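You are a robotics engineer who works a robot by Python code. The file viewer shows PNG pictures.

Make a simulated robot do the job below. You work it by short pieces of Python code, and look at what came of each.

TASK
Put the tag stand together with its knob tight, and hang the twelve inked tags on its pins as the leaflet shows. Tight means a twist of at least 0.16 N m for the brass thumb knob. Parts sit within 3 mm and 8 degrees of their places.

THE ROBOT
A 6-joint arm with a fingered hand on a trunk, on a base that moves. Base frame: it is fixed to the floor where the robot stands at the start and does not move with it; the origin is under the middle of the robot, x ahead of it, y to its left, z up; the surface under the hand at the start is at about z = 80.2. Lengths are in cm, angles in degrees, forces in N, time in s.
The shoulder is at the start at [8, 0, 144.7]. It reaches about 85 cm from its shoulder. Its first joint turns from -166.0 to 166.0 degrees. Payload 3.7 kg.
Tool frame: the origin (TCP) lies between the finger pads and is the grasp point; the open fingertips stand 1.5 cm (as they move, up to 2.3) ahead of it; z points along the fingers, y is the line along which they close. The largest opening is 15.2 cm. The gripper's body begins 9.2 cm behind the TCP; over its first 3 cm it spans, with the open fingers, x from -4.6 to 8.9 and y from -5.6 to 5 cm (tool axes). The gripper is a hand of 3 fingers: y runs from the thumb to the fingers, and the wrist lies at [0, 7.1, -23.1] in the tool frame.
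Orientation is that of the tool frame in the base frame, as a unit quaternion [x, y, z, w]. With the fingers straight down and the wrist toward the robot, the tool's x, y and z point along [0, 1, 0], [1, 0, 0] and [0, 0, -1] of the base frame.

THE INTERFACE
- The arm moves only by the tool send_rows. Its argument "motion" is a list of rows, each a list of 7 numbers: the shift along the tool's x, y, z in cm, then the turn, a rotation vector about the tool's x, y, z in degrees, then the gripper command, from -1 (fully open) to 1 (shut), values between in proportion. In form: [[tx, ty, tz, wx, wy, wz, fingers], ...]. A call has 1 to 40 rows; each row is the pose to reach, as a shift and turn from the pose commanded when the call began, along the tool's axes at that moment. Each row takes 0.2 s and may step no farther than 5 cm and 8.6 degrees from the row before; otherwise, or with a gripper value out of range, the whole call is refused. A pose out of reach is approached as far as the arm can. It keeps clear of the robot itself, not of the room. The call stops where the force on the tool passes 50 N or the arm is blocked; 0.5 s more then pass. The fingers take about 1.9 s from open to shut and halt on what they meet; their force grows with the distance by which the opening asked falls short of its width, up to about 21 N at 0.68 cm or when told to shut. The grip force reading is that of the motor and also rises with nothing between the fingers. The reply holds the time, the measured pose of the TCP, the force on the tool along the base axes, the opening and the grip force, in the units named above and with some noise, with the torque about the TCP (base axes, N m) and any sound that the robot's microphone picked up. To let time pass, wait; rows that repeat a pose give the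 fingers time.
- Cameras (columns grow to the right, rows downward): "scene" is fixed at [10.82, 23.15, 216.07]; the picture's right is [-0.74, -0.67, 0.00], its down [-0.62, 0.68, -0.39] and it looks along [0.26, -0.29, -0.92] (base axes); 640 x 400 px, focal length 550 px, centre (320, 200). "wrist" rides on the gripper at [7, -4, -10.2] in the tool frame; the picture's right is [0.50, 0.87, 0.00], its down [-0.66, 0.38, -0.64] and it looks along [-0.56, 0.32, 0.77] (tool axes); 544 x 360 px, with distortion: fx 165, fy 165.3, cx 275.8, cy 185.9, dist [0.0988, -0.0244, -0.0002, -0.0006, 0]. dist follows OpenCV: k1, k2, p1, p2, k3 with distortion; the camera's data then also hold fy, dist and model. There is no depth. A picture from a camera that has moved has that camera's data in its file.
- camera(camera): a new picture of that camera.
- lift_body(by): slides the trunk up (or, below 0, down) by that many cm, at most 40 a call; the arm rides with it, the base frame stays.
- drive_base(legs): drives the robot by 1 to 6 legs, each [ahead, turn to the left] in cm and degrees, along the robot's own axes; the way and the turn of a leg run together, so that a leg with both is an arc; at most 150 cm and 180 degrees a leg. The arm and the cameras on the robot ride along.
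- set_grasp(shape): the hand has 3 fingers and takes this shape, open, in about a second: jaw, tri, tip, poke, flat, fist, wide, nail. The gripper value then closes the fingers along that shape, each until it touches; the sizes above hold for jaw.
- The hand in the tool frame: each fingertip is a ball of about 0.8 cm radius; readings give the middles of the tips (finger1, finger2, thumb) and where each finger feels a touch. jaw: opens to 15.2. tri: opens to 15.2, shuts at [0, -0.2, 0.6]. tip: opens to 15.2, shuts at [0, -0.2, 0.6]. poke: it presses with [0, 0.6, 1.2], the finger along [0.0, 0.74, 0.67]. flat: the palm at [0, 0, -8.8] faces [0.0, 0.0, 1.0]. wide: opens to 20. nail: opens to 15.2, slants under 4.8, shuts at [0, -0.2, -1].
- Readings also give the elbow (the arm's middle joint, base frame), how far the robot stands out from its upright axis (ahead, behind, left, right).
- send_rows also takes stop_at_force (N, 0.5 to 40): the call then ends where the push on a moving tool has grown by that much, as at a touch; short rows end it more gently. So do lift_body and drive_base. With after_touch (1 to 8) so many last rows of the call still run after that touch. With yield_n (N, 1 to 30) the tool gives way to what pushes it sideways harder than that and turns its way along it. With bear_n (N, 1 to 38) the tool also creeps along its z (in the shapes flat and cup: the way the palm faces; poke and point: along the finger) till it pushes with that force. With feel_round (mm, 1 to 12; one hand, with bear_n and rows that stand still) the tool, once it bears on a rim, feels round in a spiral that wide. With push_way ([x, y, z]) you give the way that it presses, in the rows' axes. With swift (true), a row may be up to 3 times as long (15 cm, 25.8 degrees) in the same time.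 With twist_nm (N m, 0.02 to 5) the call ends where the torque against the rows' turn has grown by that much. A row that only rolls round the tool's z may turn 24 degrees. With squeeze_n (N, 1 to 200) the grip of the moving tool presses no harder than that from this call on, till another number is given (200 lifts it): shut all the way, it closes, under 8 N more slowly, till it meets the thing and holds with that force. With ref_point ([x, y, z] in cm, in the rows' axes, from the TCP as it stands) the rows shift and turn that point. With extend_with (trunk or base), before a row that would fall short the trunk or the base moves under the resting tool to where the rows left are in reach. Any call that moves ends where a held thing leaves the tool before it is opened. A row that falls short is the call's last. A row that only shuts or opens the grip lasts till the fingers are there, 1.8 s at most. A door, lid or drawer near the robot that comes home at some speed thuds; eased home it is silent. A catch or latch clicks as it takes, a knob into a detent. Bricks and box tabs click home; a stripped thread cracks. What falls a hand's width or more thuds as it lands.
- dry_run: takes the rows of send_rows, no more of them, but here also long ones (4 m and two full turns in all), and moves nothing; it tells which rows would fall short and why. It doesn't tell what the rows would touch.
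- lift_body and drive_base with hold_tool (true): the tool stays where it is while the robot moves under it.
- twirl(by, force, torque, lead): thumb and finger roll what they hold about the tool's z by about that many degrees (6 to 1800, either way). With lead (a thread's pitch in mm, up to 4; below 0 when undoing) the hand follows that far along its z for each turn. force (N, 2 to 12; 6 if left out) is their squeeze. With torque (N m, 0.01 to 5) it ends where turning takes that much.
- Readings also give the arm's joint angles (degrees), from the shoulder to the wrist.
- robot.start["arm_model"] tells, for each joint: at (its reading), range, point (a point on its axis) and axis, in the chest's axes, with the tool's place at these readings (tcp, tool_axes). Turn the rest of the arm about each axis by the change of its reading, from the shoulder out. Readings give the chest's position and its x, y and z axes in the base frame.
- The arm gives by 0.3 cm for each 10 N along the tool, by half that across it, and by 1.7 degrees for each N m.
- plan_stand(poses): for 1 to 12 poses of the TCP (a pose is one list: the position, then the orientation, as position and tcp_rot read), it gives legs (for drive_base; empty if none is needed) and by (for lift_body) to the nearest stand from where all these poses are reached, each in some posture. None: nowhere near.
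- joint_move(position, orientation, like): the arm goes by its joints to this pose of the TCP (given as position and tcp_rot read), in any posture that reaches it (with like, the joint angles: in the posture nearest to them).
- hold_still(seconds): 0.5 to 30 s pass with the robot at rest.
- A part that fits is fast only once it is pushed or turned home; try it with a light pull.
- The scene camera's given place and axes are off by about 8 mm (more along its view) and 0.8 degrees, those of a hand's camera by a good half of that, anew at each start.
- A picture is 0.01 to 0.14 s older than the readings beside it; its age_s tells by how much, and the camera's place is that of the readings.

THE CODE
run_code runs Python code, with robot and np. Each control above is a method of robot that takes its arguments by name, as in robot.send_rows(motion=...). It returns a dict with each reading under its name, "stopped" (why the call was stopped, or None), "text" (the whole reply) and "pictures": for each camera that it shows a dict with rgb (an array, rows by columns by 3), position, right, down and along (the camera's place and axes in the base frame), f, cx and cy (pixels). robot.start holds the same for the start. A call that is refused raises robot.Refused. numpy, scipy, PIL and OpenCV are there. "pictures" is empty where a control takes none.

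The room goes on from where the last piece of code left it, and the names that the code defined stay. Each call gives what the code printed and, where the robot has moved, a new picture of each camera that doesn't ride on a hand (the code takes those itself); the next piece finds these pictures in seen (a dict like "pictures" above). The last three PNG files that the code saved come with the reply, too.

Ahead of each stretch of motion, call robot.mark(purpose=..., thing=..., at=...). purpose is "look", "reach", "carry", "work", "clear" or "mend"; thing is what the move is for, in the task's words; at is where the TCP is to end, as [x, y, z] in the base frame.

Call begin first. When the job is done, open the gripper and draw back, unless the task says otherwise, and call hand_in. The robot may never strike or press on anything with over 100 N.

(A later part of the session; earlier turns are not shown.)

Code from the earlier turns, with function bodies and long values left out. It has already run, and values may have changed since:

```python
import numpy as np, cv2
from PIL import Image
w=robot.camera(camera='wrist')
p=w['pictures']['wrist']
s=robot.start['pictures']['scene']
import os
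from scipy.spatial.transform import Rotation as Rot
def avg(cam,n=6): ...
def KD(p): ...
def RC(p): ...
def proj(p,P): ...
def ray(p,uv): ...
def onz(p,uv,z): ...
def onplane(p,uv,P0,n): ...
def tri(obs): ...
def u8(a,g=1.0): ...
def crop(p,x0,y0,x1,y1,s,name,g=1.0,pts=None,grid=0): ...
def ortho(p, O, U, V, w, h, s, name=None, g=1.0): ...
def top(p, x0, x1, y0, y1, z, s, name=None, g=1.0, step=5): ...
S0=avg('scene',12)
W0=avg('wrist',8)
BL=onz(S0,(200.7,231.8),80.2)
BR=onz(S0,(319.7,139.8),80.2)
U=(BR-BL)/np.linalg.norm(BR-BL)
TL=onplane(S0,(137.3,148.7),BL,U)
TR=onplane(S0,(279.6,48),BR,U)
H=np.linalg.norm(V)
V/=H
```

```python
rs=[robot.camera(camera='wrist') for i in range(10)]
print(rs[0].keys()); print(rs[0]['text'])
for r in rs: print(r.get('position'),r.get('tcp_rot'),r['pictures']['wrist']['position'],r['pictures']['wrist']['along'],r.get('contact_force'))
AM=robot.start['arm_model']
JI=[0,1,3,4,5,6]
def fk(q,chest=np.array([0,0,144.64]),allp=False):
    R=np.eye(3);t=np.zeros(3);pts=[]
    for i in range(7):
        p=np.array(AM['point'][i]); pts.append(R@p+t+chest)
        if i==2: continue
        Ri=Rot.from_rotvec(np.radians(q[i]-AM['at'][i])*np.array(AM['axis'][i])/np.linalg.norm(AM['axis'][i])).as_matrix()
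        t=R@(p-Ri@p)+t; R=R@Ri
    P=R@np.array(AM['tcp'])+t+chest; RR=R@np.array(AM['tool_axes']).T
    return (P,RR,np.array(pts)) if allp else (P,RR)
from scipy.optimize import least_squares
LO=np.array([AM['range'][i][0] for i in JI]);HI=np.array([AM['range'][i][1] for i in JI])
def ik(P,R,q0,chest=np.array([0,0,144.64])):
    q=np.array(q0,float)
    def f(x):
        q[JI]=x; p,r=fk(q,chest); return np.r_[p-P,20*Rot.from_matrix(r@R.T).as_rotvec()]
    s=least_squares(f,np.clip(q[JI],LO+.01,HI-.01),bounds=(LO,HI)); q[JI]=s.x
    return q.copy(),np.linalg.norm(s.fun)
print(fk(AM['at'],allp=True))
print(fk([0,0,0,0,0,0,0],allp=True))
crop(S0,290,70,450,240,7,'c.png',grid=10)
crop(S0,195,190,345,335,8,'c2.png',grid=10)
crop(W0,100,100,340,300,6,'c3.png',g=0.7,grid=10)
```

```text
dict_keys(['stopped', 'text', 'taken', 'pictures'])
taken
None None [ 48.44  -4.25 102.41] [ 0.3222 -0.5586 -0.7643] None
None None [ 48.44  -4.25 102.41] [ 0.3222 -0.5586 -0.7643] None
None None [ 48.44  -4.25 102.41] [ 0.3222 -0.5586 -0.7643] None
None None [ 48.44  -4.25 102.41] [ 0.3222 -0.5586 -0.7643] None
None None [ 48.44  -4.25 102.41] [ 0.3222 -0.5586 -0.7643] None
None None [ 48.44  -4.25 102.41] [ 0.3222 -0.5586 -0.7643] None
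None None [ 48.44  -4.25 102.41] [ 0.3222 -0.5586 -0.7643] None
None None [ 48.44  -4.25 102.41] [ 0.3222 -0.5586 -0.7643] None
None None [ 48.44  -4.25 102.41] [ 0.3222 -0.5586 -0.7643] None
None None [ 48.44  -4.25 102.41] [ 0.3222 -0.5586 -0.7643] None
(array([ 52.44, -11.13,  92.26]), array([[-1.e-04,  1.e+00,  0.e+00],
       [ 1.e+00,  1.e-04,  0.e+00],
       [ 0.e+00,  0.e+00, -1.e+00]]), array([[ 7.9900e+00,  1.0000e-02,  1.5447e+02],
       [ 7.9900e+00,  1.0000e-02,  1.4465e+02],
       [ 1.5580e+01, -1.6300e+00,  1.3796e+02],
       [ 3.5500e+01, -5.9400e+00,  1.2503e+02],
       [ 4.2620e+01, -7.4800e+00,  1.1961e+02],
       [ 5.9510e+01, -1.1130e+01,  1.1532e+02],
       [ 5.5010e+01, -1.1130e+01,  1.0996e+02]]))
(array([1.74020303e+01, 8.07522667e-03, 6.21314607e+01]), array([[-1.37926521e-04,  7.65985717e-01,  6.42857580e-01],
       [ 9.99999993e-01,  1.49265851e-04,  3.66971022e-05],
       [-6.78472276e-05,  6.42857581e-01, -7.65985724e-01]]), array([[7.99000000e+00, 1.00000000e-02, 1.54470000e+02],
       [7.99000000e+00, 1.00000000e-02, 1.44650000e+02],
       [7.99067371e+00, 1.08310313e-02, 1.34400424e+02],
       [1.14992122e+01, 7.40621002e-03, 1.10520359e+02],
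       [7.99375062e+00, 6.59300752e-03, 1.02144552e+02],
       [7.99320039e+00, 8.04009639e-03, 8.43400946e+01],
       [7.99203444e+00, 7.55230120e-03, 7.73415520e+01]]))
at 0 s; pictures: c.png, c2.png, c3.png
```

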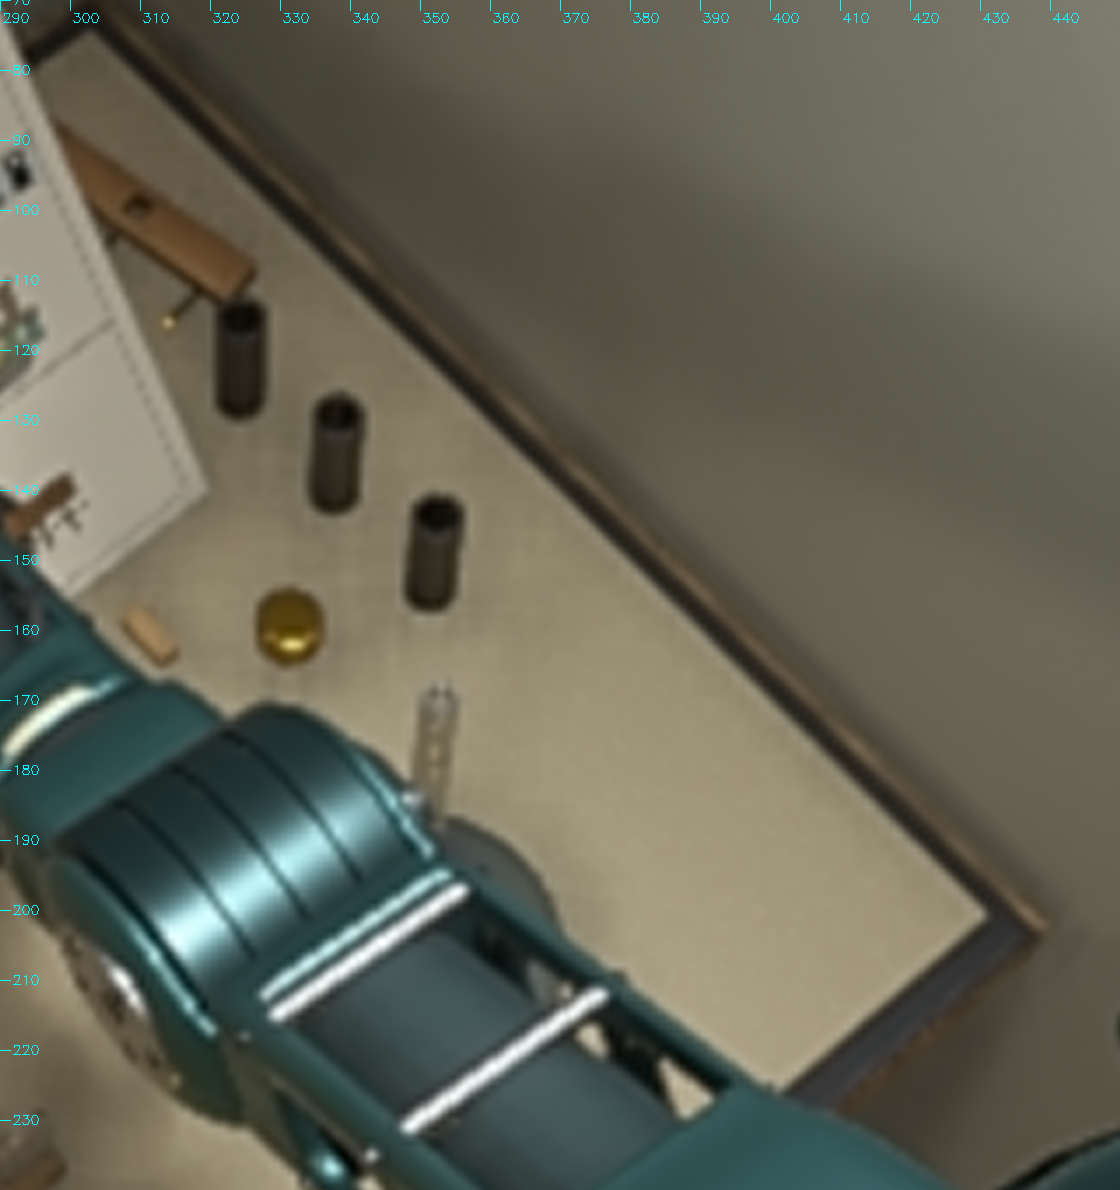

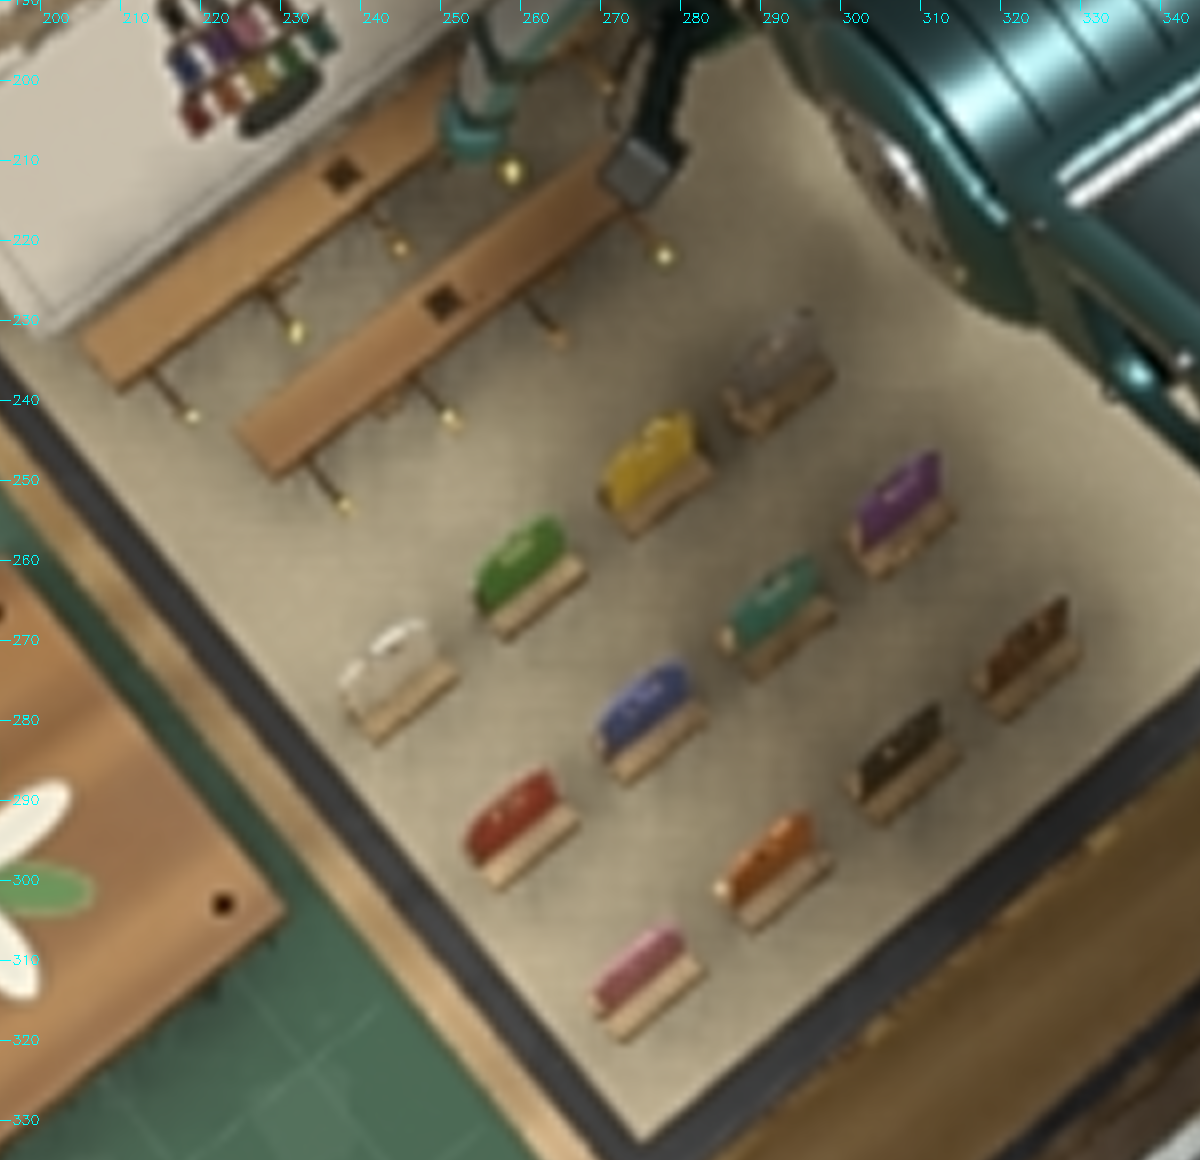

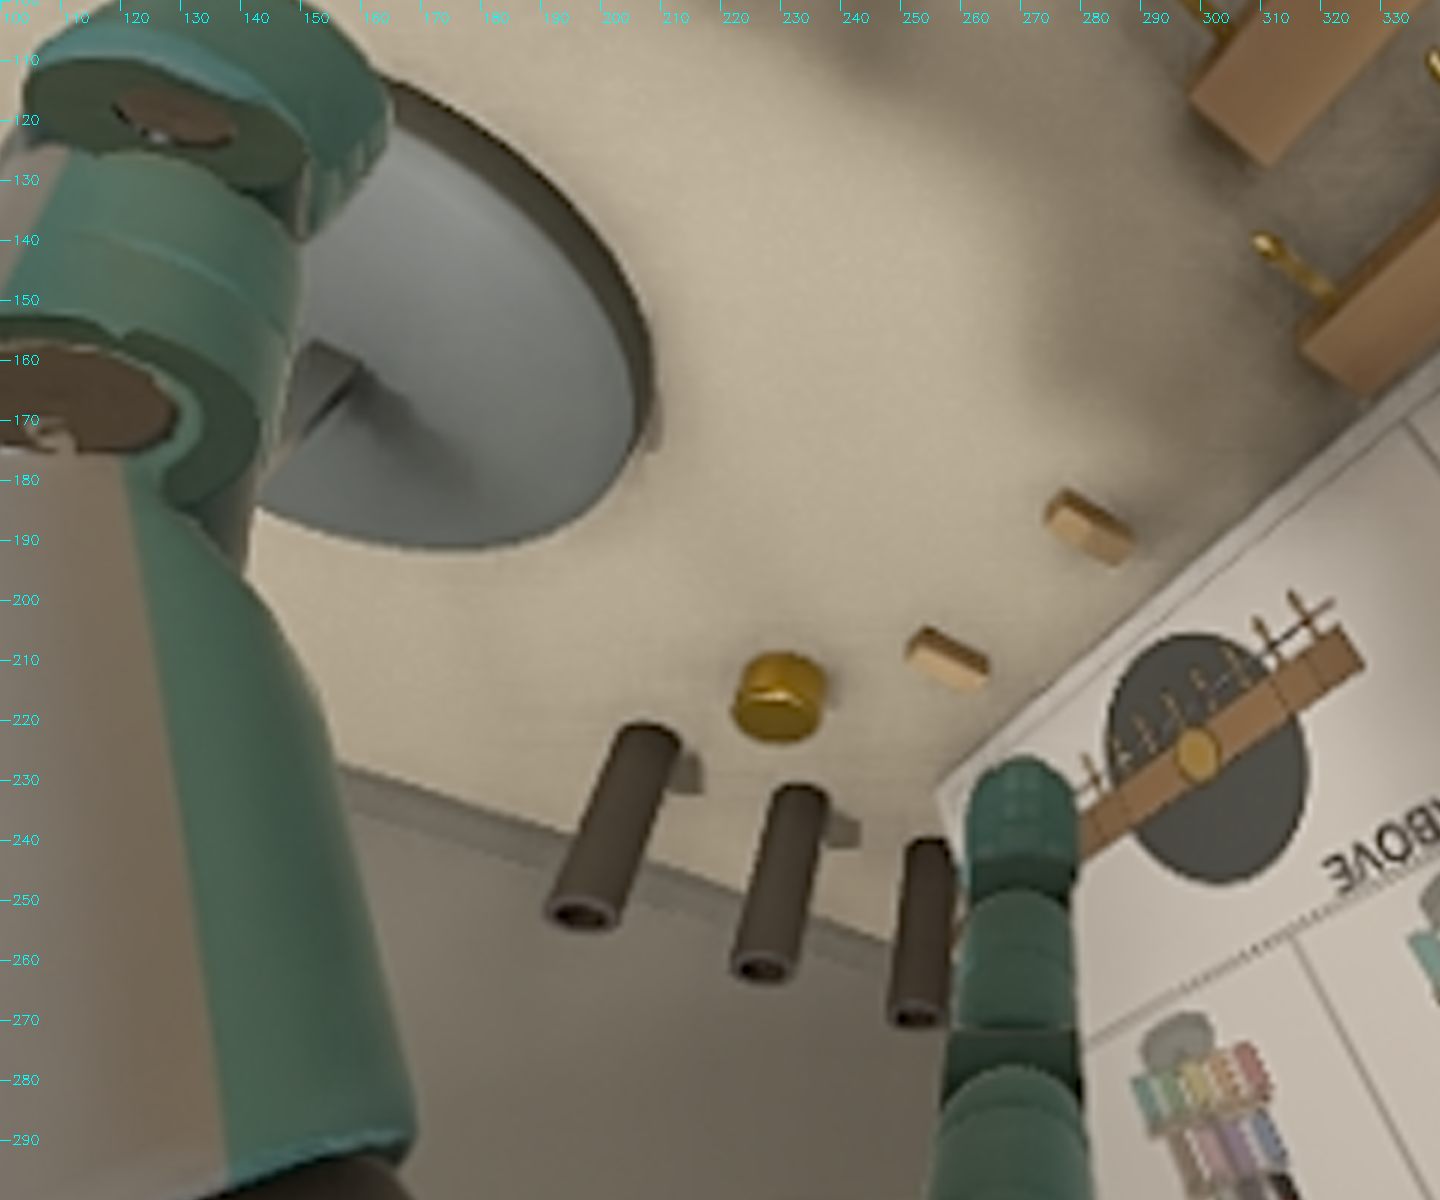

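```python
print('mat corners wrist',onz(W0,(35,187),80.2),' scene',onz(S0,(431,200.7),80.2),onz(S0,(303.5,74.5),80.2),onz(S0,(275,333),80.2))
for nm,b,t in [('s1',(208,224),(197,252.3)),('s2',(233.5,233.3),(227.3,261.3)),('s3',(255,241.7),(252.7,269.2))]:
    B=onz(W0,b,80.2); d=ray(W0,t); s=np.linalg.norm((B-W0['position'])[:2])/np.linalg.norm(d[:2]); print(nm,B,W0['position']+d*s)
for nm,b,t in [('s1',(351.5,153.6),(352.6,143.6)),('s2',(337.6,139.8),(338.2,129.4)),('s3',(324.3,126.2),(324.4,115.5))]:
    B=onz(S0,b,80.2); d=ray(S0,t); s=np.linalg.norm((B-S0['position'])[:2])/np.linalg.norm(d[:2]); print(nm,B,S0['position']+d*s)
for z in (100,103,105,107): print('post top',onz(S0,(353,170),z))
for z in (80.2,81.2,81.7): print('post foot',onz(W0,(152,157),z),onz(W0,(160,160.5),z))
for z in (0,8): print('skirt',onz(W0,(0,300),z),onz(W0,(64,235),z),onz(W0,(64,257),z),onz(W0,(0,333),z))
print('corner',[onz(S0,(304,30),z) for z in (80,90,100,110)])
print('bar3',[onz(S0,uv,81.4) for uv in[(310,99.5),(326.5,108.5),(322,113),(314,116)]])
crop(W0,0,150,280,360,5,'c3.png',g=0.6,grid=10)
crop(S0,0,0,640,400,2.4,'c.png',g=0.7,grid=20)
```

```text
mat corners wrist [ 24.36541062 -40.04719023  80.2       ]  scene [ 27.2330932  -39.42213357  80.2       ] [ 80.30339719 -46.37408128  80.2       ] [34.00407735 13.86171533 80.2       ]
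s1 [ 50.58345152 -36.89891592  80.2       ] [ 50.63585995 -36.89543298  86.39737359]
s2 [ 56.50246418 -37.53948851  80.2       ] [ 56.58682684 -37.51894327  86.46161572]
s3 [ 62.26007399 -38.28664502  80.2       ] [ 62.41311797 -38.22410225  86.47271886]
s1 [ 52.3803577  -35.89054803  80.2       ] [ 52.3860453  -35.88654395  85.94260611]
s2 [ 58.14895869 -36.57906624  80.2       ] [ 58.1538619  -36.57518063  85.95747135]
s3 [ 63.87726137 -37.34894606  80.2       ] [ 63.88736647 -37.34008244  85.92769298]
post top [ 43.22407987 -24.23871175 100.        ]
post top [ 42.38654873 -23.01388074 103.        ]
post top [ 41.82819463 -22.19732674 105.        ]
post top [ 41.26984054 -21.38077273 107.        ]
post foot [ 39.22106528 -24.77946469  80.2       ] [ 40.24323175 -24.85761951  80.2       ]
post foot [ 39.63614564 -23.85513039  81.2       ] [ 40.61228931 -23.92976631  81.2       ]
post foot [ 39.84368582 -23.39296325  81.7       ] [ 40.79681808 -23.46583971  81.7       ]
skirt [-1.72098500e+02 -5.07717469e+02  1.42108547e-14] [ -54.23589085 -234.64352327    0.        ] [-6.02989490e+01 -2.85718006e+02  1.42108547e-14] [-268.9386416  -848.14264373    0.        ]
skirt [-154.87061251 -468.38791393    8.        ] [ -46.21512016 -216.64578685    8.        ] [ -51.80454817 -263.73046562    8.        ] [-244.1458564 -782.2199687    8.       ]
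corner [array([ 91.54865212, -58.74209886,  80.        ]), array([ 85.61577551, -52.7237187 ,  90.        ]), array([ 79.68289889, -46.70533854, 100.        ]), array([ 73.75002227, -40.68695838, 110.        ])]
bar3 [array([ 72.40268304, -40.64913812,  81.4       ]), array([ 66.84462396, -41.58118752,  81.4       ]), array([ 66.79575515, -39.6019595 ,  81.4       ]), array([ 67.81923292, -37.33613166,  81.4       ])]
at 0 s; pictures: c3.png, c.png
```

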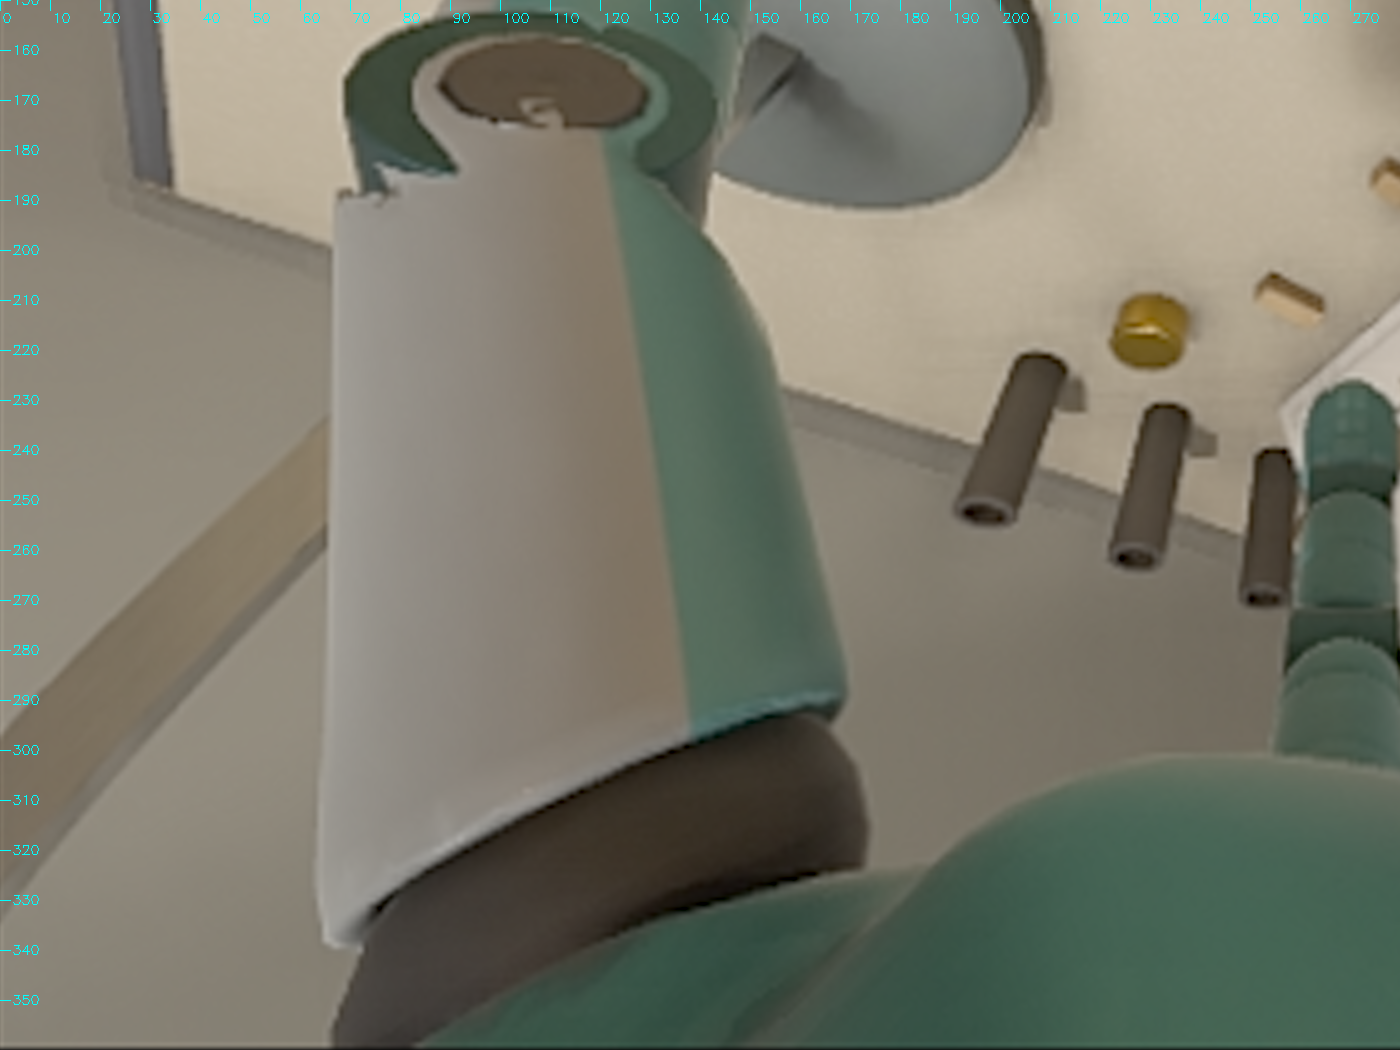

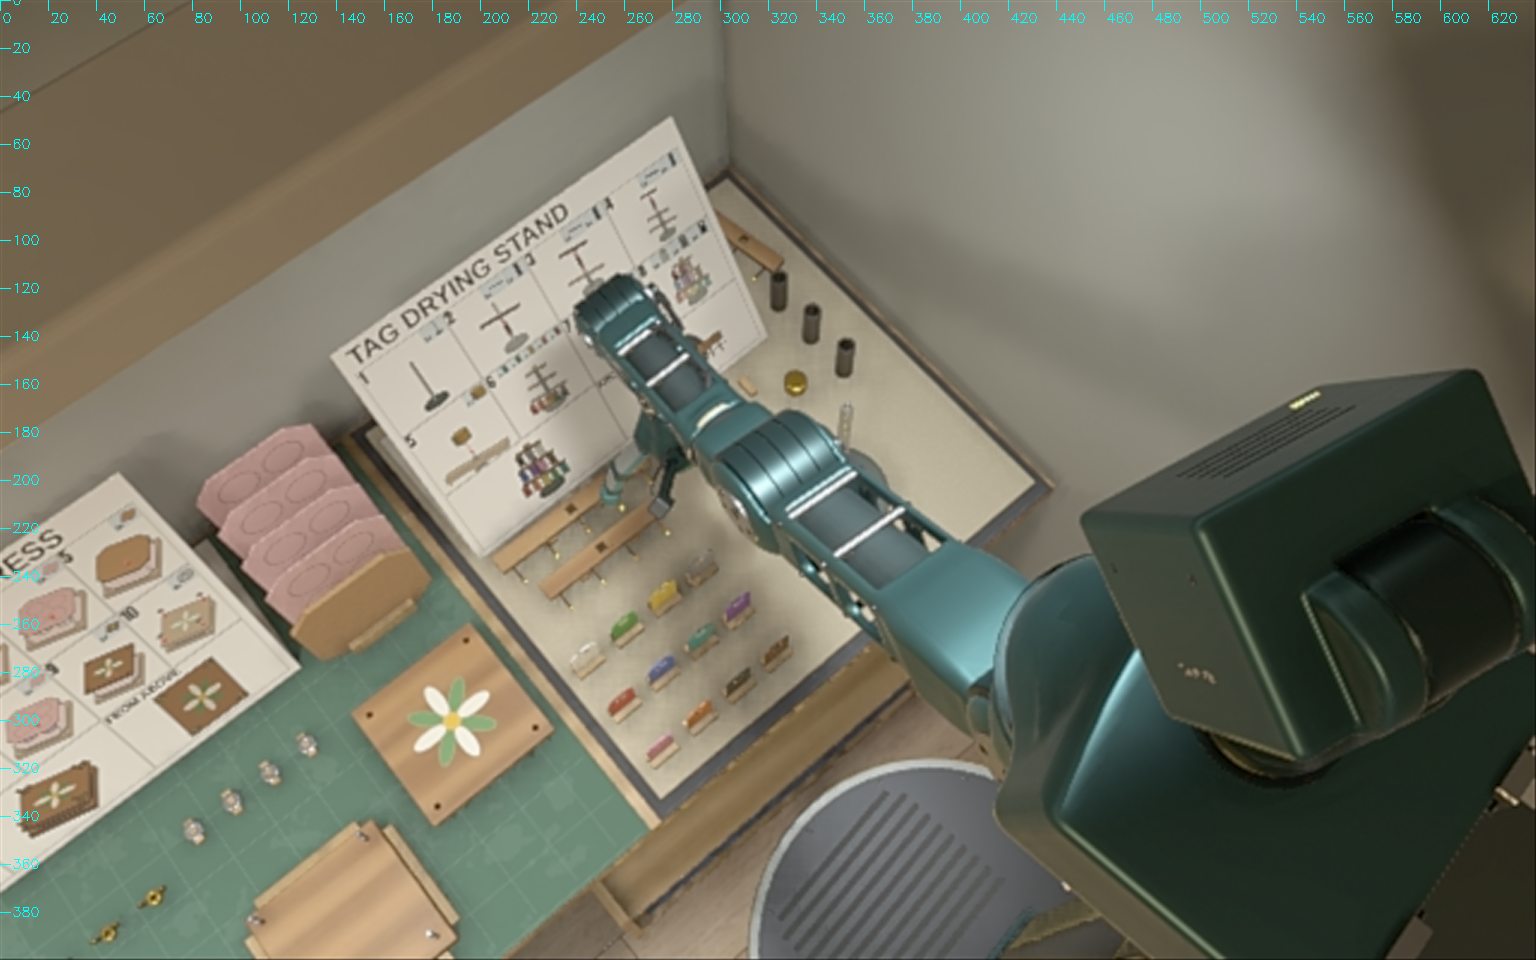

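```python
def Rz(a): return Rot.from_euler('z',a,degrees=True).as_matrix()
def Rx(a): return Rot.from_euler('x',a,degrees=True).as_matrix()
def Ry(a): return Rot.from_euler('y',a,degrees=True).as_matrix()
RA0=np.array([[0,1,0],[1,0,0],[0,0,-1.]]).T
def caseA(phi,th): return Rz(phi)@Ry(-th)@RA0     # thumb near, pointing to azimuth phi, th from vertical
def caseB(phi,th): return Rz(phi)@Ry(-th)@RA0@Rz(180)
print(np.round(caseA(0,45),2))
def feas(P,R,bx=0,zs=(148,144,140,135,130,125,120,110),by=0):
    out=[]
    for z in zs:
        ch=np.array([bx,by,z]); best=None
        W=np.array(P)+R@np.array([0,7.07,-23.06]); a=-np.degrees(np.arctan2(W[1]-by,W[0]-8-bx))
        for j7 in(-120,0,120):
            q,e=ik(np.array(P,float),R,[a,35,0,50,0,-70,j7],ch)
            if e<0.05: best=q;break
        out.append('%d:%s'%(z,'--' if best is None else '(%d,%d,%d,%d)'%tuple(best[[3,4,5,6]])))
    return ' '.join(out)
for phi,th in[(-90,45),(-90,52),(-60,50),(-30,50),(-7,50)]:
    print('A',phi,th)
    for P in[(50.6,-36.9,84.5),(40.1,-24.4,110),(40.1,-24.4,85.5)]:
        print('  ',P,feas(P,caseA(phi,th),zs=(148,144,140,135,130)))
print('bars')
for P in[(62,-7,82),(56,-3,82),(40,-30,107),(40,-18,107),(40,-30,88.5),(40,-18,88.5)]:
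    print('B',P,feas(P,caseB(-7,0),zs=(148,144,140,135,130)))
    print('A',P,feas(P,caseA(-7,0),zs=(148,144,140,135,130)))
```

```text
[[ 0.    0.71  0.71]
 [ 1.    0.    0.  ]
 [ 0.    0.71 -0.71]]
A -90 45
   (50.6, -36.9, 84.5) 148:-- 144:-- 140:(26,-4,-67,60) 135:(50,-4,-85,59) 130:(62,-4,-97,58)
   (40.1, -24.4, 110) 148:-- 144:-- 140:-- 135:-- 130:--
   (40.1, -24.4, 85.5) 148:(69,-4,-77,68) 144:(80,-4,-87,67) 140:(89,-4,-95,67) 135:(99,-4,-106,66) 130:--
A -90 52
   (50.6, -36.9, 84.5) 148:-- 144:-- 140:(28,-11,-64,66) 135:(51,-10,-81,62) 130:(64,-10,-92,60)
   (40.1, -24.4, 110) 148:-- 144:-- 140:-- 135:-- 130:--
   (40.1, -24.4, 85.5) 148:(66,-11,-72,74) 144:(78,-11,-82,72) 140:(88,-11,-91,71) 135:(98,-11,-101,68) 130:(107,-12,-111,66)
A -60 50
   (50.6, -36.9, 84.5) 148:-- 144:(40,-4,-62,26) 140:(56,-4,-74,25) 135:(70,-4,-86,24) 130:(80,-4,-97,23)
   (40.1, -24.4, 110) 148:-- 144:-- 140:-- 135:-- 130:--
   (40.1, -24.4, 85.5) 148:(79,-5,-71,34) 144:(90,-5,-80,33) 140:(99,-5,-89,32) 135:(109,-5,-99,31) 130:(118,-5,-110,30)
A -30 50
   (50.6, -36.9, 84.5) 148:-- 144:(43,2,-63,-15) 140:(59,2,-74,-14) 135:(72,2,-86,-14) 130:(82,2,-97,-13)
   (40.1, -24.4, 110) 148:-- 144:-- 140:-- 135:-- 130:--
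   (40.1, -24.4, 85.5) 148:(82,1,-70,-11) 144:(92,1,-79,-10) 140:(101,1,-87,-10) 135:(112,1,-98,-10) 130:(120,1,-109,-9)
A -7 50
   (50.6, -36.9, 84.5) 148:-- 144:(22,8,-55,-47) 140:(48,7,-72,-44) 135:(63,6,-85,-43) 130:(74,6,-96,-41)
   (40.1, -24.4, 110) 148:-- 144:-- 140:-- 135:-- 130:--
   (40.1, -24.4, 85.5) 148:(77,7,-72,-44) 144:(88,6,-81,-43) 140:(97,6,-90,-42) 135:(107,6,-100,-41) 130:(116,7,-111,-39)
bars
B (62, -7, 82) 148:-- 144:-- 140:-- 135:-- 130:--
A (62, -7, 82) 148:-- 144:-- 140:-- 135:-- 130:--
B (56, -3, 82) 148:(37,-6,-25,-171) 144:-- 140:-- 135:-- 130:--
A (56, -3, 82) 148:-- 144:-- 140:-- 135:-- 130:(4,2,-108,2)
B (40, -30, 107) 148:(105,25,-94,147) 144:(110,26,-101,150) 140:(113,27,-107,153) 135:-- 130:--
A (40, -30, 107) 148:-- 144:-- 140:-- 135:-- 130:--
B (40, -18, 107) 148:(123,17,-95,160) 144:(128,17,-104,162) 140:(131,18,-113,165) 135:-- 130:--
A (40, -18, 107) 148:-- 144:-- 140:-- 135:-- 130:--
B (40, -30, 88.5) 148:(72,30,-59,128) 144:(82,27,-67,133) 140:(90,26,-75,137) 135:(98,25,-84,142) 130:(105,25,-93,146)
A (40, -30, 88.5) 148:-- 144:(37,-21,-112,-33) 140:-- 135:-- 130:--
B (40, -18, 88.5) 148:(91,20,-57,146) 144:(100,18,-65,150) 140:(108,17,-73,153) 135:(116,17,-84,156) 130:(123,17,-94,159)
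A (40, -18, 88.5) 148:-- 144:-- 140:-- 135:-- 130:--
at 0 s; pictures: none, as the robot has not moved
```

```python
import time
# closed-form-ish multi start IK
def iks(P,R,ch,hd=0):
    P=np.array(P,float); 
    Pl=Rz(-hd)@(P-np.array([ch[0],ch[1],0])); Rl=Rz(-hd)@R; c=np.array([0,0,ch[2]])
    W=Pl+Rl@np.array([0,7.07,-23.06]); a=-np.degrees(np.arctan2(W[1],W[0]-7.99))
    rr=np.hypot(W[0]-7.99,W[1]); h=ch[2]-W[2]; d=np.hypot(rr,h)
    L1=np.hypot(3.507,34.13-0.0); L2=np.hypot(3.507,26.18)
    if d>L1+L2-0.01 or d<10: return []
    out=[]
    A1=np.degrees(np.arccos((L1*L1+d*d-L2*L2)/(2*L1*d))); A2=np.degrees(np.arccos((L1*L1+L2*L2-d*d)/(2*L1*L2)))
    o1=np.degrees(np.arctan2(3.507,34.13)); o2=np.degrees(np.arctan2(3.507,26.18))
    q2=np.degrees(np.arctan2(rr,h))-A1-o1; q4=180-A2+o1+o2
    if not(-66<=q2<=124 and 2<=q4<=147): return []
    _,R0=fk([a,q2,0,q4,0,0,0],c)
    Rf=Rz(-a)@Ry(-(q2+q4)); M=Rf.T@Rl@R0.T@Rf
    e=Rot.from_matrix(M).as_euler('ZYZ',degrees=True)
    for e1,e2,e3 in[(e[0],e[1],e[2]),(e[0]+180,-e[1],e[2]+180)]:
        wr=lambda x:(x+180)%360-180
        q=np.array([a,q2,0,q4,wr(-e1),-e2,wr(-e3)])
        if np.all(q[JI]>=LO) and np.all(q[JI]<=HI): out.append(q)
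    return out
print(iks([52.44,-11.13,92.26],RA0@Rx(-0.5),[0,0,144.64]),iks([52.44,-11.13,92.26],RA0@Rx(0.5),[0,0,144.64]))
for q in iks([50.6,-36.9,84.5],caseA(-90,45),[0,0,135]): print(q,fk(q,np.array([0,0,135])))
```

```text
[] [array([  12.14446032,   50.93670678,    0.        ,   23.03899184,
         -8.57303516, -113.60498968,  -12.73992644])]
[ 30.99080272  37.7096632    0.          50.46521587  -4.29155687
 -85.60826333  59.24870402] (array([ 50.60072818, -36.89247322,  84.51222197]), array([[ 1.00000000e+00, -9.55595143e-05,  9.87469280e-06],
       [-6.05908048e-05, -7.07130365e-01, -7.07083197e-01],
       [ 7.45512220e-05,  7.07083197e-01, -7.07130364e-01]]))
at 0 s; pictures: none, as the robot has not moved
```

```python
def zr(P,R,bx=0,by=0,hd=0):
    ok=[z for z in range(148,100,-2) if iks(P,R,[bx,by,z],hd)]
    return '%d-%d'%(ok[-1],ok[0]) if ok else '   --  '
for bx in(0,-8,8):
  print('bx',bx)
  for gam in(0,120,-120):
    for phi in(-120,-105,-90,-60,-30,-7,20):
        R=caseA(phi,46)@Rz(gam)
        print(' gam',gam,'phi',phi,[zr(P,R,bx) for P in[(50.6,-36.9,84.5),(56.5,-37.5,84.5),(62.3,-38.3,84.5),(40.1,-24.4,110.5),(40.1,-24.4,85.5)]], np.round(R@[0,7.07,-23.06]))
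```

```text
bx 0
 gam 0 phi -120 ['116-130', '   --  ', '   --  ', '   --  ', '130-148'] [ 6. 10. 21.]
 gam 0 phi -105 ['118-136', '108-124', '   --  ', '   --  ', '132-148'] [ 3. 11. 21.]
 gam 0 phi -90 ['122-140', '114-130', '102-110', '   --  ', '132-148'] [-0. 12. 21.]
 gam 0 phi -60 ['124-144', '118-138', '110-128', '   --  ', '132-148'] [-6. 10. 21.]
 gam 0 phi -30 ['124-146', '120-140', '112-130', '   --  ', '132-148'] [-10.   6.  21.]
 gam 0 phi -7 ['122-142', '118-136', '108-126', '   --  ', '132-148'] [-12.   1.  21.]
 gam 0 phi 20 ['120-136', '112-128', '102-108', '   --  ', '132-148'] [-11.  -4.  21.]
 gam 120 phi -120 ['108-132', '102-122', '   --  ', '102-148', '102-146'] [ 4. 20. 13.]
 gam 120 phi -105 ['102-138', '114-130', '104-120', '102-148', '102-148'] [-1. 20. 13.]
 gam 120 phi -90 ['102-142', '102-136', '102-128', '118-142', '102-148'] [-6. 19. 13.]
 gam 120 phi -60 ['102-146', '102-142', '102-136', '140-148', '114-148'] [-15.  13.  13.]
 gam 120 phi -30 ['102-142', '102-138', '102-134', '132-148', '108-148'] [-20.   4.  13.]
 gam 120 phi -7 ['102-136', '102-130', '102-124', '102-148', '102-148'] [-20.  -4.  13.]
 gam 120 phi 20 ['120-120', '104-108', '   --  ', '102-116', '140-144'] [-16. -12.  13.]
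 gam -120 phi -120 ['   --  ', '   --  ', '   --  ', '   --  ', '   --  '] [15. 13. 13.]
 gam -120 phi -105 ['   --  ', '   --  ', '   --  ', '   --  ', '   --  '] [11. 17. 13.]
 gam -120 phi -90 ['102-128', '102-116', '   --  ', '102-120', '138-144'] [ 6. 19. 13.]
 gam -120 phi -60 ['102-140', '102-134', '102-126', '102-148', '102-148'] [-4. 20. 13.]
 gam -120 phi -30 ['102-146', '102-142', '102-136', '138-148', '114-148'] [-13.  15.  13.]
 gam -120 phi -7 ['102-144', '102-140', '102-136', '138-148', '114-148'] [-18.   8.  13.]
 gam -120 phi 20 ['102-138', '102-134', '102-128', '116-140', '102-148'] [-20.  -1.  13.]
bx -8
 gam 0 phi -120 ['   --  ', '   --  ', '   --  ', '   --  ', '126-142'] [ 6. 10. 21.]
 gam 0 phi -105 ['102-116', '   --  ', '   --  ', '   --  ', '128-146'] [ 3. 11. 21.]
 gam 0 phi -90 ['110-126', '   --  ', '   --  ', '   --  ', '128-148'] [-0. 12. 21.]
 gam 0 phi -60 ['116-136', '106-124', '   --  ', '   --  ', '130-148'] [-6. 10. 21.]
 gam 0 phi -30 ['118-138', '108-128', '   --  ', '   --  ', '130-148'] [-10.   6.  21.]
 gam 0 phi -7 ['116-134', '106-124', '   --  ', '   --  ', '130-148'] [-12.   1.  21.]
 gam 0 phi 20 ['110-126', '   --  ', '   --  ', '   --  ', '128-148'] [-11.  -4.  21.]
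 gam 120 phi -120 ['102-116', '   --  ', '   --  ', '102-148', '112-140'] [ 4. 20. 13.]
 gam 120 phi -105 ['110-128', '102-114', '   --  ', '102-148', '102-144'] [-1. 20. 13.]
 gam 120 phi -90 ['102-134', '102-126', '102-110', '102-140', '102-148'] [-6. 19. 13.]
 gam 120 phi -60 ['102-140', '102-134', '102-126', '120-148', '102-148'] [-15.  13.  13.]
 gam 120 phi -30 ['102-138', '102-132', '102-124', '114-148', '102-148'] [-20.   4.  13.]
 gam 120 phi -7 ['102-130', '102-122', '102-106', '102-148', '102-148'] [-20.  -4.  13.]
 gam 120 phi 20 ['102-104', '   --  ', '   --  ', '102-118', '126-140'] [-16. -12.  13.]
 gam -120 phi -120 ['   --  ', '   --  ', '   --  ', '   --  ', '   --  '] [15. 13. 13.]
 gam -120 phi -105 ['   --  ', '   --  ', '   --  ', '   --  ', '   --  '] [11. 17. 13.]
 gam -120 phi -90 ['102-110', '   --  ', '   --  ', '   --  ', '134-136'] [ 6. 19. 13.]
 gam -120 phi -60 ['102-132', '102-122', '   --  ', '102-148', '102-146'] [-4. 20. 13.]
 gam -120 phi -30 ['102-140', '102-134', '102-124', '116-148', '102-148'] [-13.  15.  13.]
 gam -120 phi -7 ['102-140', '102-134', '102-126', '120-148', '102-148'] [-18.   8.  13.]
 gam -120 phi 20 ['102-134', '102-126', '102-116', '108-144', '102-148'] [-20.  -1.  13.]
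bx 8
 gam 0 phi -120 ['124-142', '118-132', '102-118', '   --  ', '134-148'] [ 6. 10. 21.]
 gam 0 phi -105 ['126-144', '120-138', '112-128', '   --  ', '134-148'] [ 3. 11. 21.]
 gam 0 phi -90 ['126-148', '122-142', '116-134', '   --  ', '132-148'] [-0. 12. 21.]
 gam 0 phi -60 ['128-148', '124-146', '120-140', '   --  ', '132-148'] [-6. 10. 21.]
 gam 0 phi -30 ['128-148', '124-146', '120-140', '   --  ', '132-148'] [-10.   6.  21.]
 gam 0 phi -7 ['126-148', '124-144', '118-138', '   --  ', '132-148'] [-12.   1.  21.]
 gam 0 phi 20 ['124-142', '120-138', '114-130', '   --  ', '134-148'] [-11.  -4.  21.]
 gam 120 phi -120 ['102-140', '112-134', '104-124', '102-148', '102-148'] [ 4. 20. 13.]
 gam 120 phi -105 ['102-144', '102-140', '102-132', '134-148', '108-148'] [-1. 20. 13.]
 gam 120 phi -90 ['102-148', '102-144', '102-138', '142-144', '116-148'] [-6. 19. 13.]
 gam 120 phi -60 ['102-148', '102-146', '102-142', '146-148', '120-148'] [-15.  13.  13.]
 gam 120 phi -30 ['102-146', '102-144', '102-140', '140-148', '114-148'] [-20.   4.  13.]
 gam 120 phi -7 ['102-140', '102-136', '102-132', '102-134', '102-148'] [-20.  -4.  13.]
 gam 120 phi 20 ['   --  ', '122-122', '110-112', '102-116', '146-146'] [-16. -12.  13.]
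 gam -120 phi -120 ['   --  ', '   --  ', '   --  ', '102-108', '   --  '] [15. 13. 13.]
 gam -120 phi -105 ['128-132', '122-122', '   --  ', '102-120', '146-148'] [11. 17. 13.]
 gam -120 phi -90 ['102-138', '102-132', '102-120', '102-128', '102-148'] [ 6. 19. 13.]
 gam -120 phi -60 ['102-146', '102-142', '102-136', '140-148', '114-148'] [-4. 20. 13.]
 gam -120 phi -30 ['102-148', '102-146', '102-142', '146-148', '120-148'] [-13.  15.  13.]
 gam -120 phi -7 ['102-148', '102-146', '102-142', '144-148', '118-148'] [-18.   8.  13.]
 gam -120 phi 20 ['102-142', '102-140', '102-136', '114-148', '102-148'] [-20.  -1.  13.]
at 0 s; pictures: none, as the robot has not moved
```

```python
from scipy.spatial.transform import Slerp
CAMP=np.array([7,-4,-10.2])
def Qm(q): return Rot.from_quat(q).as_matrix()
def orth(M):
    u,s,v=np.linalg.svd(M); return u@v
_a=np.radians(40); _r=np.array([0.5,np.sqrt(3)/2,0]); _in=np.array([-np.sqrt(3)/2,0.5,0])
_al=_in*W0['along'][:2].dot(W0['along'][:2])**.5+np.array([0,0,-W0['along'][2]]); _al/=np.linalg.norm(_al)
CAMR=np.stack([_r,np.cross(_al,_r),_al],1); print(CAMR.T)
def toolpose(p):
    R=orth(RC(p))@CAMR.T; return p['position']-R@CAMP,R
LAST={'r':robot.start}
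def now():
    return toolpose(robot.camera(camera='wrist')['pictures']['wrist'])
print(now())
def G(op): return float(np.clip(1-2*op/15.2,-1,1))
GS={'g':-1.0}
def path(wps,P0,R0,g0,v=3.0,w=7.0,blend=3.0,ease=True,dg=0.2):
    # wps: list of (P,R,g); None keeps the previous
    Ps=[np.array(P0,float)];Rs=[R0];gs=[g0]
    for P,R,g in wps:
        Ps.append(Ps[-1] if P is None else np.array(P,float)); Rs.append(Rs[-1] if R is None else R); gs.append(gs[-1] if g is None else g)
    vs=v if hasattr(v,'__len__') else [v]*len(wps)
    T=[0]
    for i in range(len(wps)):
        T.append(T[-1]+max(np.linalg.norm(Ps[i+1]-Ps[i])/vs[i],np.degrees(Rot.from_matrix(Rs[i].T@Rs[i+1]).magnitude())/w,abs(gs[i+1]-gs[i])/dg,0.05))
    T=np.array(T); sl=Slerp(T,Rot.from_matrix(np.array(Rs)))
    k=min(blend,T[-1]) if ease else 0
    n=max(1,int(np.ceil(T[-1]+k))); sc=(T[-1]+k)/n
    out=[]
    for j in range(1,n+1):
        ts=np.clip(j*sc-np.linspace(0,k,13),0,T[-1])
        P=np.array([np.interp(ts,T,np.array(Ps)[:,a]).mean() for a in range(3)])
        out.append((P,sl(ts).mean().as_matrix(),float(np.interp(ts,T,gs).mean())))
    return out
def torows(pl,P0,R0):
    return [[*map(float,R0.T@(P-P0)),*map(float,np.degrees(Rot.from_matrix(R0.T@R).as_rotvec())),float(np.clip(g,-1,1))] for P,R,g in pl]
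def chest():
    r=LAST['r']; c=np.array(r['chest position']); ax=np.array(r['chest axes'])[0]; return c,np.degrees(np.arctan2(ax[1],ax[0]))
def check(pl,z=None,every=3):
    c,h=chest(); c=c.copy()
    if z: c[2]=z
    for i,(P,R,g) in enumerate(pl):
        s=iks(P,R,c,h)
        if i%every==0 or i==len(pl)-1 or not s:
            print(i,np.round(P,1),[np.round(q[JI]).astype(int).tolist() for q in s],'elbow',np.round(fk(s[0],c,True)[2][3]) if s else '')
def show(r):
    LAST['r']=r; P,R=now()
    print('stopped',r['stopped'],'| P',np.round(P,2),'z',np.round(R[:,2],3),'F',r['contact_force'],'M',r['moment'],'op',r['opening'],'gf',r['grasp_force'],'q',r['joint angles'],'chest',r['chest position'])
    ex=[l for l in r['text'].split('\n') if l.split(':')[0] not in('time_s','position','tcp_rot','contact_force','moment','opening','grasp_force','shape','joint angles','elbow','trunk travel left (down, up)','robot x, y, heading','stands out','chest position','chest axes')]
    print('  ',' | '.join(ex)); return r
def go(wps,v=3.0,w=7.0,blend=2.0,dry=False,hold=0,dg=0.2,**kw):
    P0,R0=now(); pl=path(wps,P0,R0,GS['g'],v,w,blend,blend>0,dg); pl+= [pl[-1]]*hold
    rows=torows(pl,P0,R0)
    if dry:
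        check(pl); print(len(rows),robot.dry_run(motion=rows[:40])['text']); return pl
    r=robot.send_rows(motion=rows,**kw); GS['g']=rows[-1][6]
    return show(r)
RS=caseA(-105,47)@Rz(120)
R1=caseA(-105,30)@Rz(120)
pl=go([((52,-17,97),Rz(70)@RA0@Rx(8),G(8)),((52,-24,101),R1,G(6))],dry=True)
print([zr(P,RS) for P in[(51.5,-33,100),(51.5,-33,92),(50.8,-36,84.2),(56.7,-36.6,84.2),(40.3,-23.5,110.5),(40.3,-23.5,85.5)]])
RB=caseA(-7,0)@Rz(-120)
print([zr(P,RB) for P in[(62,5,82),(62,5,95),(55.5,4,82),(55.5,0,82),(41.5,-17,107),(41.5,-17,88.3),(41,-24,107),(41,-24,95)]])
```

```text
[[ 0.5         0.8660254   0.        ]
 [-0.66190279  0.38214975 -0.64486143]
 [-0.55846638  0.32243071  0.76429951]]
(array([ 52.43728448, -11.25251546,  92.21066208]), array([[ 4.62153165e-04,  9.99999892e-01,  5.09784461e-05],
       [ 9.99999891e-01, -4.62149828e-04, -6.54535960e-05],
       [-6.54300292e-05,  5.10086902e-05, -9.99999997e-01]]))
0 [ 52.4 -11.4  92.3] [] elbow 
1 [ 52.4 -11.8  92.7] [] elbow 
2 [ 52.4 -12.4  93.1] [] elbow 
3 [ 52.3 -12.9  93.6] [] elbow 
4 [ 52.3 -13.5  94.1] [] elbow 
5 [ 52.2 -14.1  94.6] [] elbow 
6 [ 52.2 -14.6  95. ] [] elbow 
9 [ 52.1 -16.3  96.4] [[9, 36, 61, -47, -108, -81]] elbow [ 30.  -4. 119.]
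12 [ 52.  -18.3  97.7] [[8, 32, 68, -52, -99, -101]] elbow [ 29.  -3. 118.]
15 [ 52.  -20.4  99. ] [[9, 30, 73, -55, -88, -120]] elbow [ 28.  -3. 117.]
18 [ 52.  -22.6 100.2] [[10, 26, 79, -53, -77, -140]] elbow [ 26.  -3. 115.]
21 [ 52. -24. 101.] [[11, 23, 84, -48, -70, -155]] elbow [ 24.  -3. 115.]
22 would fall short: row 4, 5, 6 (row 4: joint 5 at its end (1 is at the shoulder); short by 0.8 cm and 7.0 degrees; another posture of the arm reaches the last pose; with extend_with the robot looks for a place from which the rows are in reach)
fingertips at the last pose, as now bent (base frame): [[43.9, -25.8, 102.7], [53.8, -17.1, 96.3], [58.0, -29.6, 102.7]]
['102-148', '102-146', '102-138', '112-130', '102-148', '102-148']
['106-134', '120-148', '116-144', '114-144', '142-148', '122-148', '138-148', '126-148']
at 0 s; pictures: scene
```

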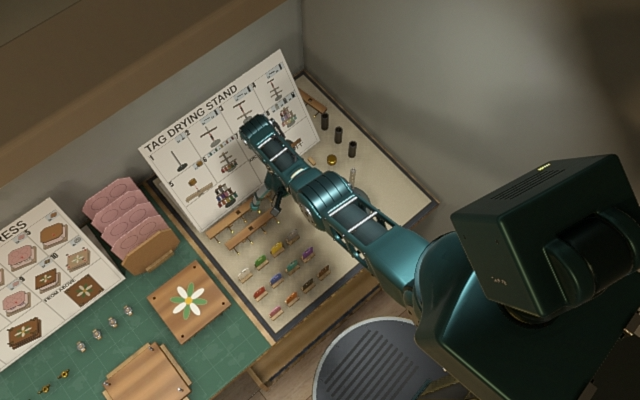

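```python
for P in[(51.5,-33,100),(51.5,-33,92),(50.8,-36,84.2),(56.7,-36.6,84.2),(40.3,-23.5,110.5),(40.3,-23.5,85.5)]:
    print(P,[[np.round(q[JI]).astype(int).tolist() for q in iks(P,RS,[0,0,z])] for z in(144.6,135,128)])
pl=go([((52,-14,93),Ry(-9)@Rz(40)@RA0,G(10)),((52,-23,101),R1,G(6))],dry=True)
```

```text
(51.5, -33, 100) [[[17, 26, 66, -68, -55, -147]], [[17, 28, 85, -57, -65, -167]], []]
(51.5, -33, 92) [[[17, 32, 37, -85, -50, -118], [17, 32, 37, 95, 50, 62]], [[17, 26, 70, -65, -57, -151]], [[17, 27, 83, -58, -64, -165]]]
(50.8, -36, 84.2) [[], [[21, 30, 45, -81, -47, -127], [21, 30, 45, 99, 47, 53]], [[21, 27, 67, -65, -52, -150], [21, 27, 67, 115, 52, 30]]]
(56.7, -36.6, 84.2) [[], [], [[19, 41, 40, -75, -50, -134], [19, 41, 40, 105, 50, 46]]]
(40.3, -23.5, 110.5) [[], [[6, 19, 128, -59, -90, 168]], [[6, 29, 132, -60, -98, 156]]]
(40.3, -23.5, 85.5) [[[6, 8, 61, -82, -60, -116]], [[6, 3, 89, -70, -65, -142]], [[6, 3, 104, -65, -71, -157]]]
0 [ 52.4 -11.4  92.2] [] elbow 
1 [ 52.4 -11.7  92.3] [] elbow 
2 [ 52.3 -12.2  92.5] [] elbow 
3 [ 52.2 -12.6  92.6] [] elbow 
4 [ 52.1 -13.1  92.7] [] elbow 
6 [ 52.  -14.   93.1] [[11, 31, 65, -31, -113, -57]] elbow [ 28.  -4. 117.]
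9 [ 52.  -15.8  94.6] [[10, 32, 65, -41, -107, -77]] elbow [ 29.  -4. 118.]
12 [ 52.  -17.6  96.2] [[9, 32, 66, -49, -100, -95]] elbow [ 29.  -3. 118.]
15 [ 52.  -19.4  97.8] [[8, 30, 70, -53, -91, -114]] elbow [ 28.  -3. 117.]
18 [ 52.  -21.2  99.4] [[9, 27, 77, -53, -81, -133]] elbow [ 26.  -3. 116.]
21 [ 52.  -22.8 100.9] [[10, 23, 84, -49, -72, -153]] elbow [ 24.  -3. 115.]
22 [ 52. -23. 101.] [[10, 23, 85, -48, -71, -155]] elbow [ 24.  -3. 115.]
23 would fall short: row 2, 3, 4, 5, 6, 7 (row 2: joint 5 at its end (1 is at the shoulder); short by 0.4 cm and 5.0 degrees; another posture of the arm reaches the last pose; with extend_with the robot looks for a place from which the rows are in reach)
fingertips at the last pose, as now bent (base frame): [[43.9, -24.8, 102.7], [53.8, -16.1, 96.3], [58.0, -28.6, 102.7]]
at 0 s; pictures: scene
```

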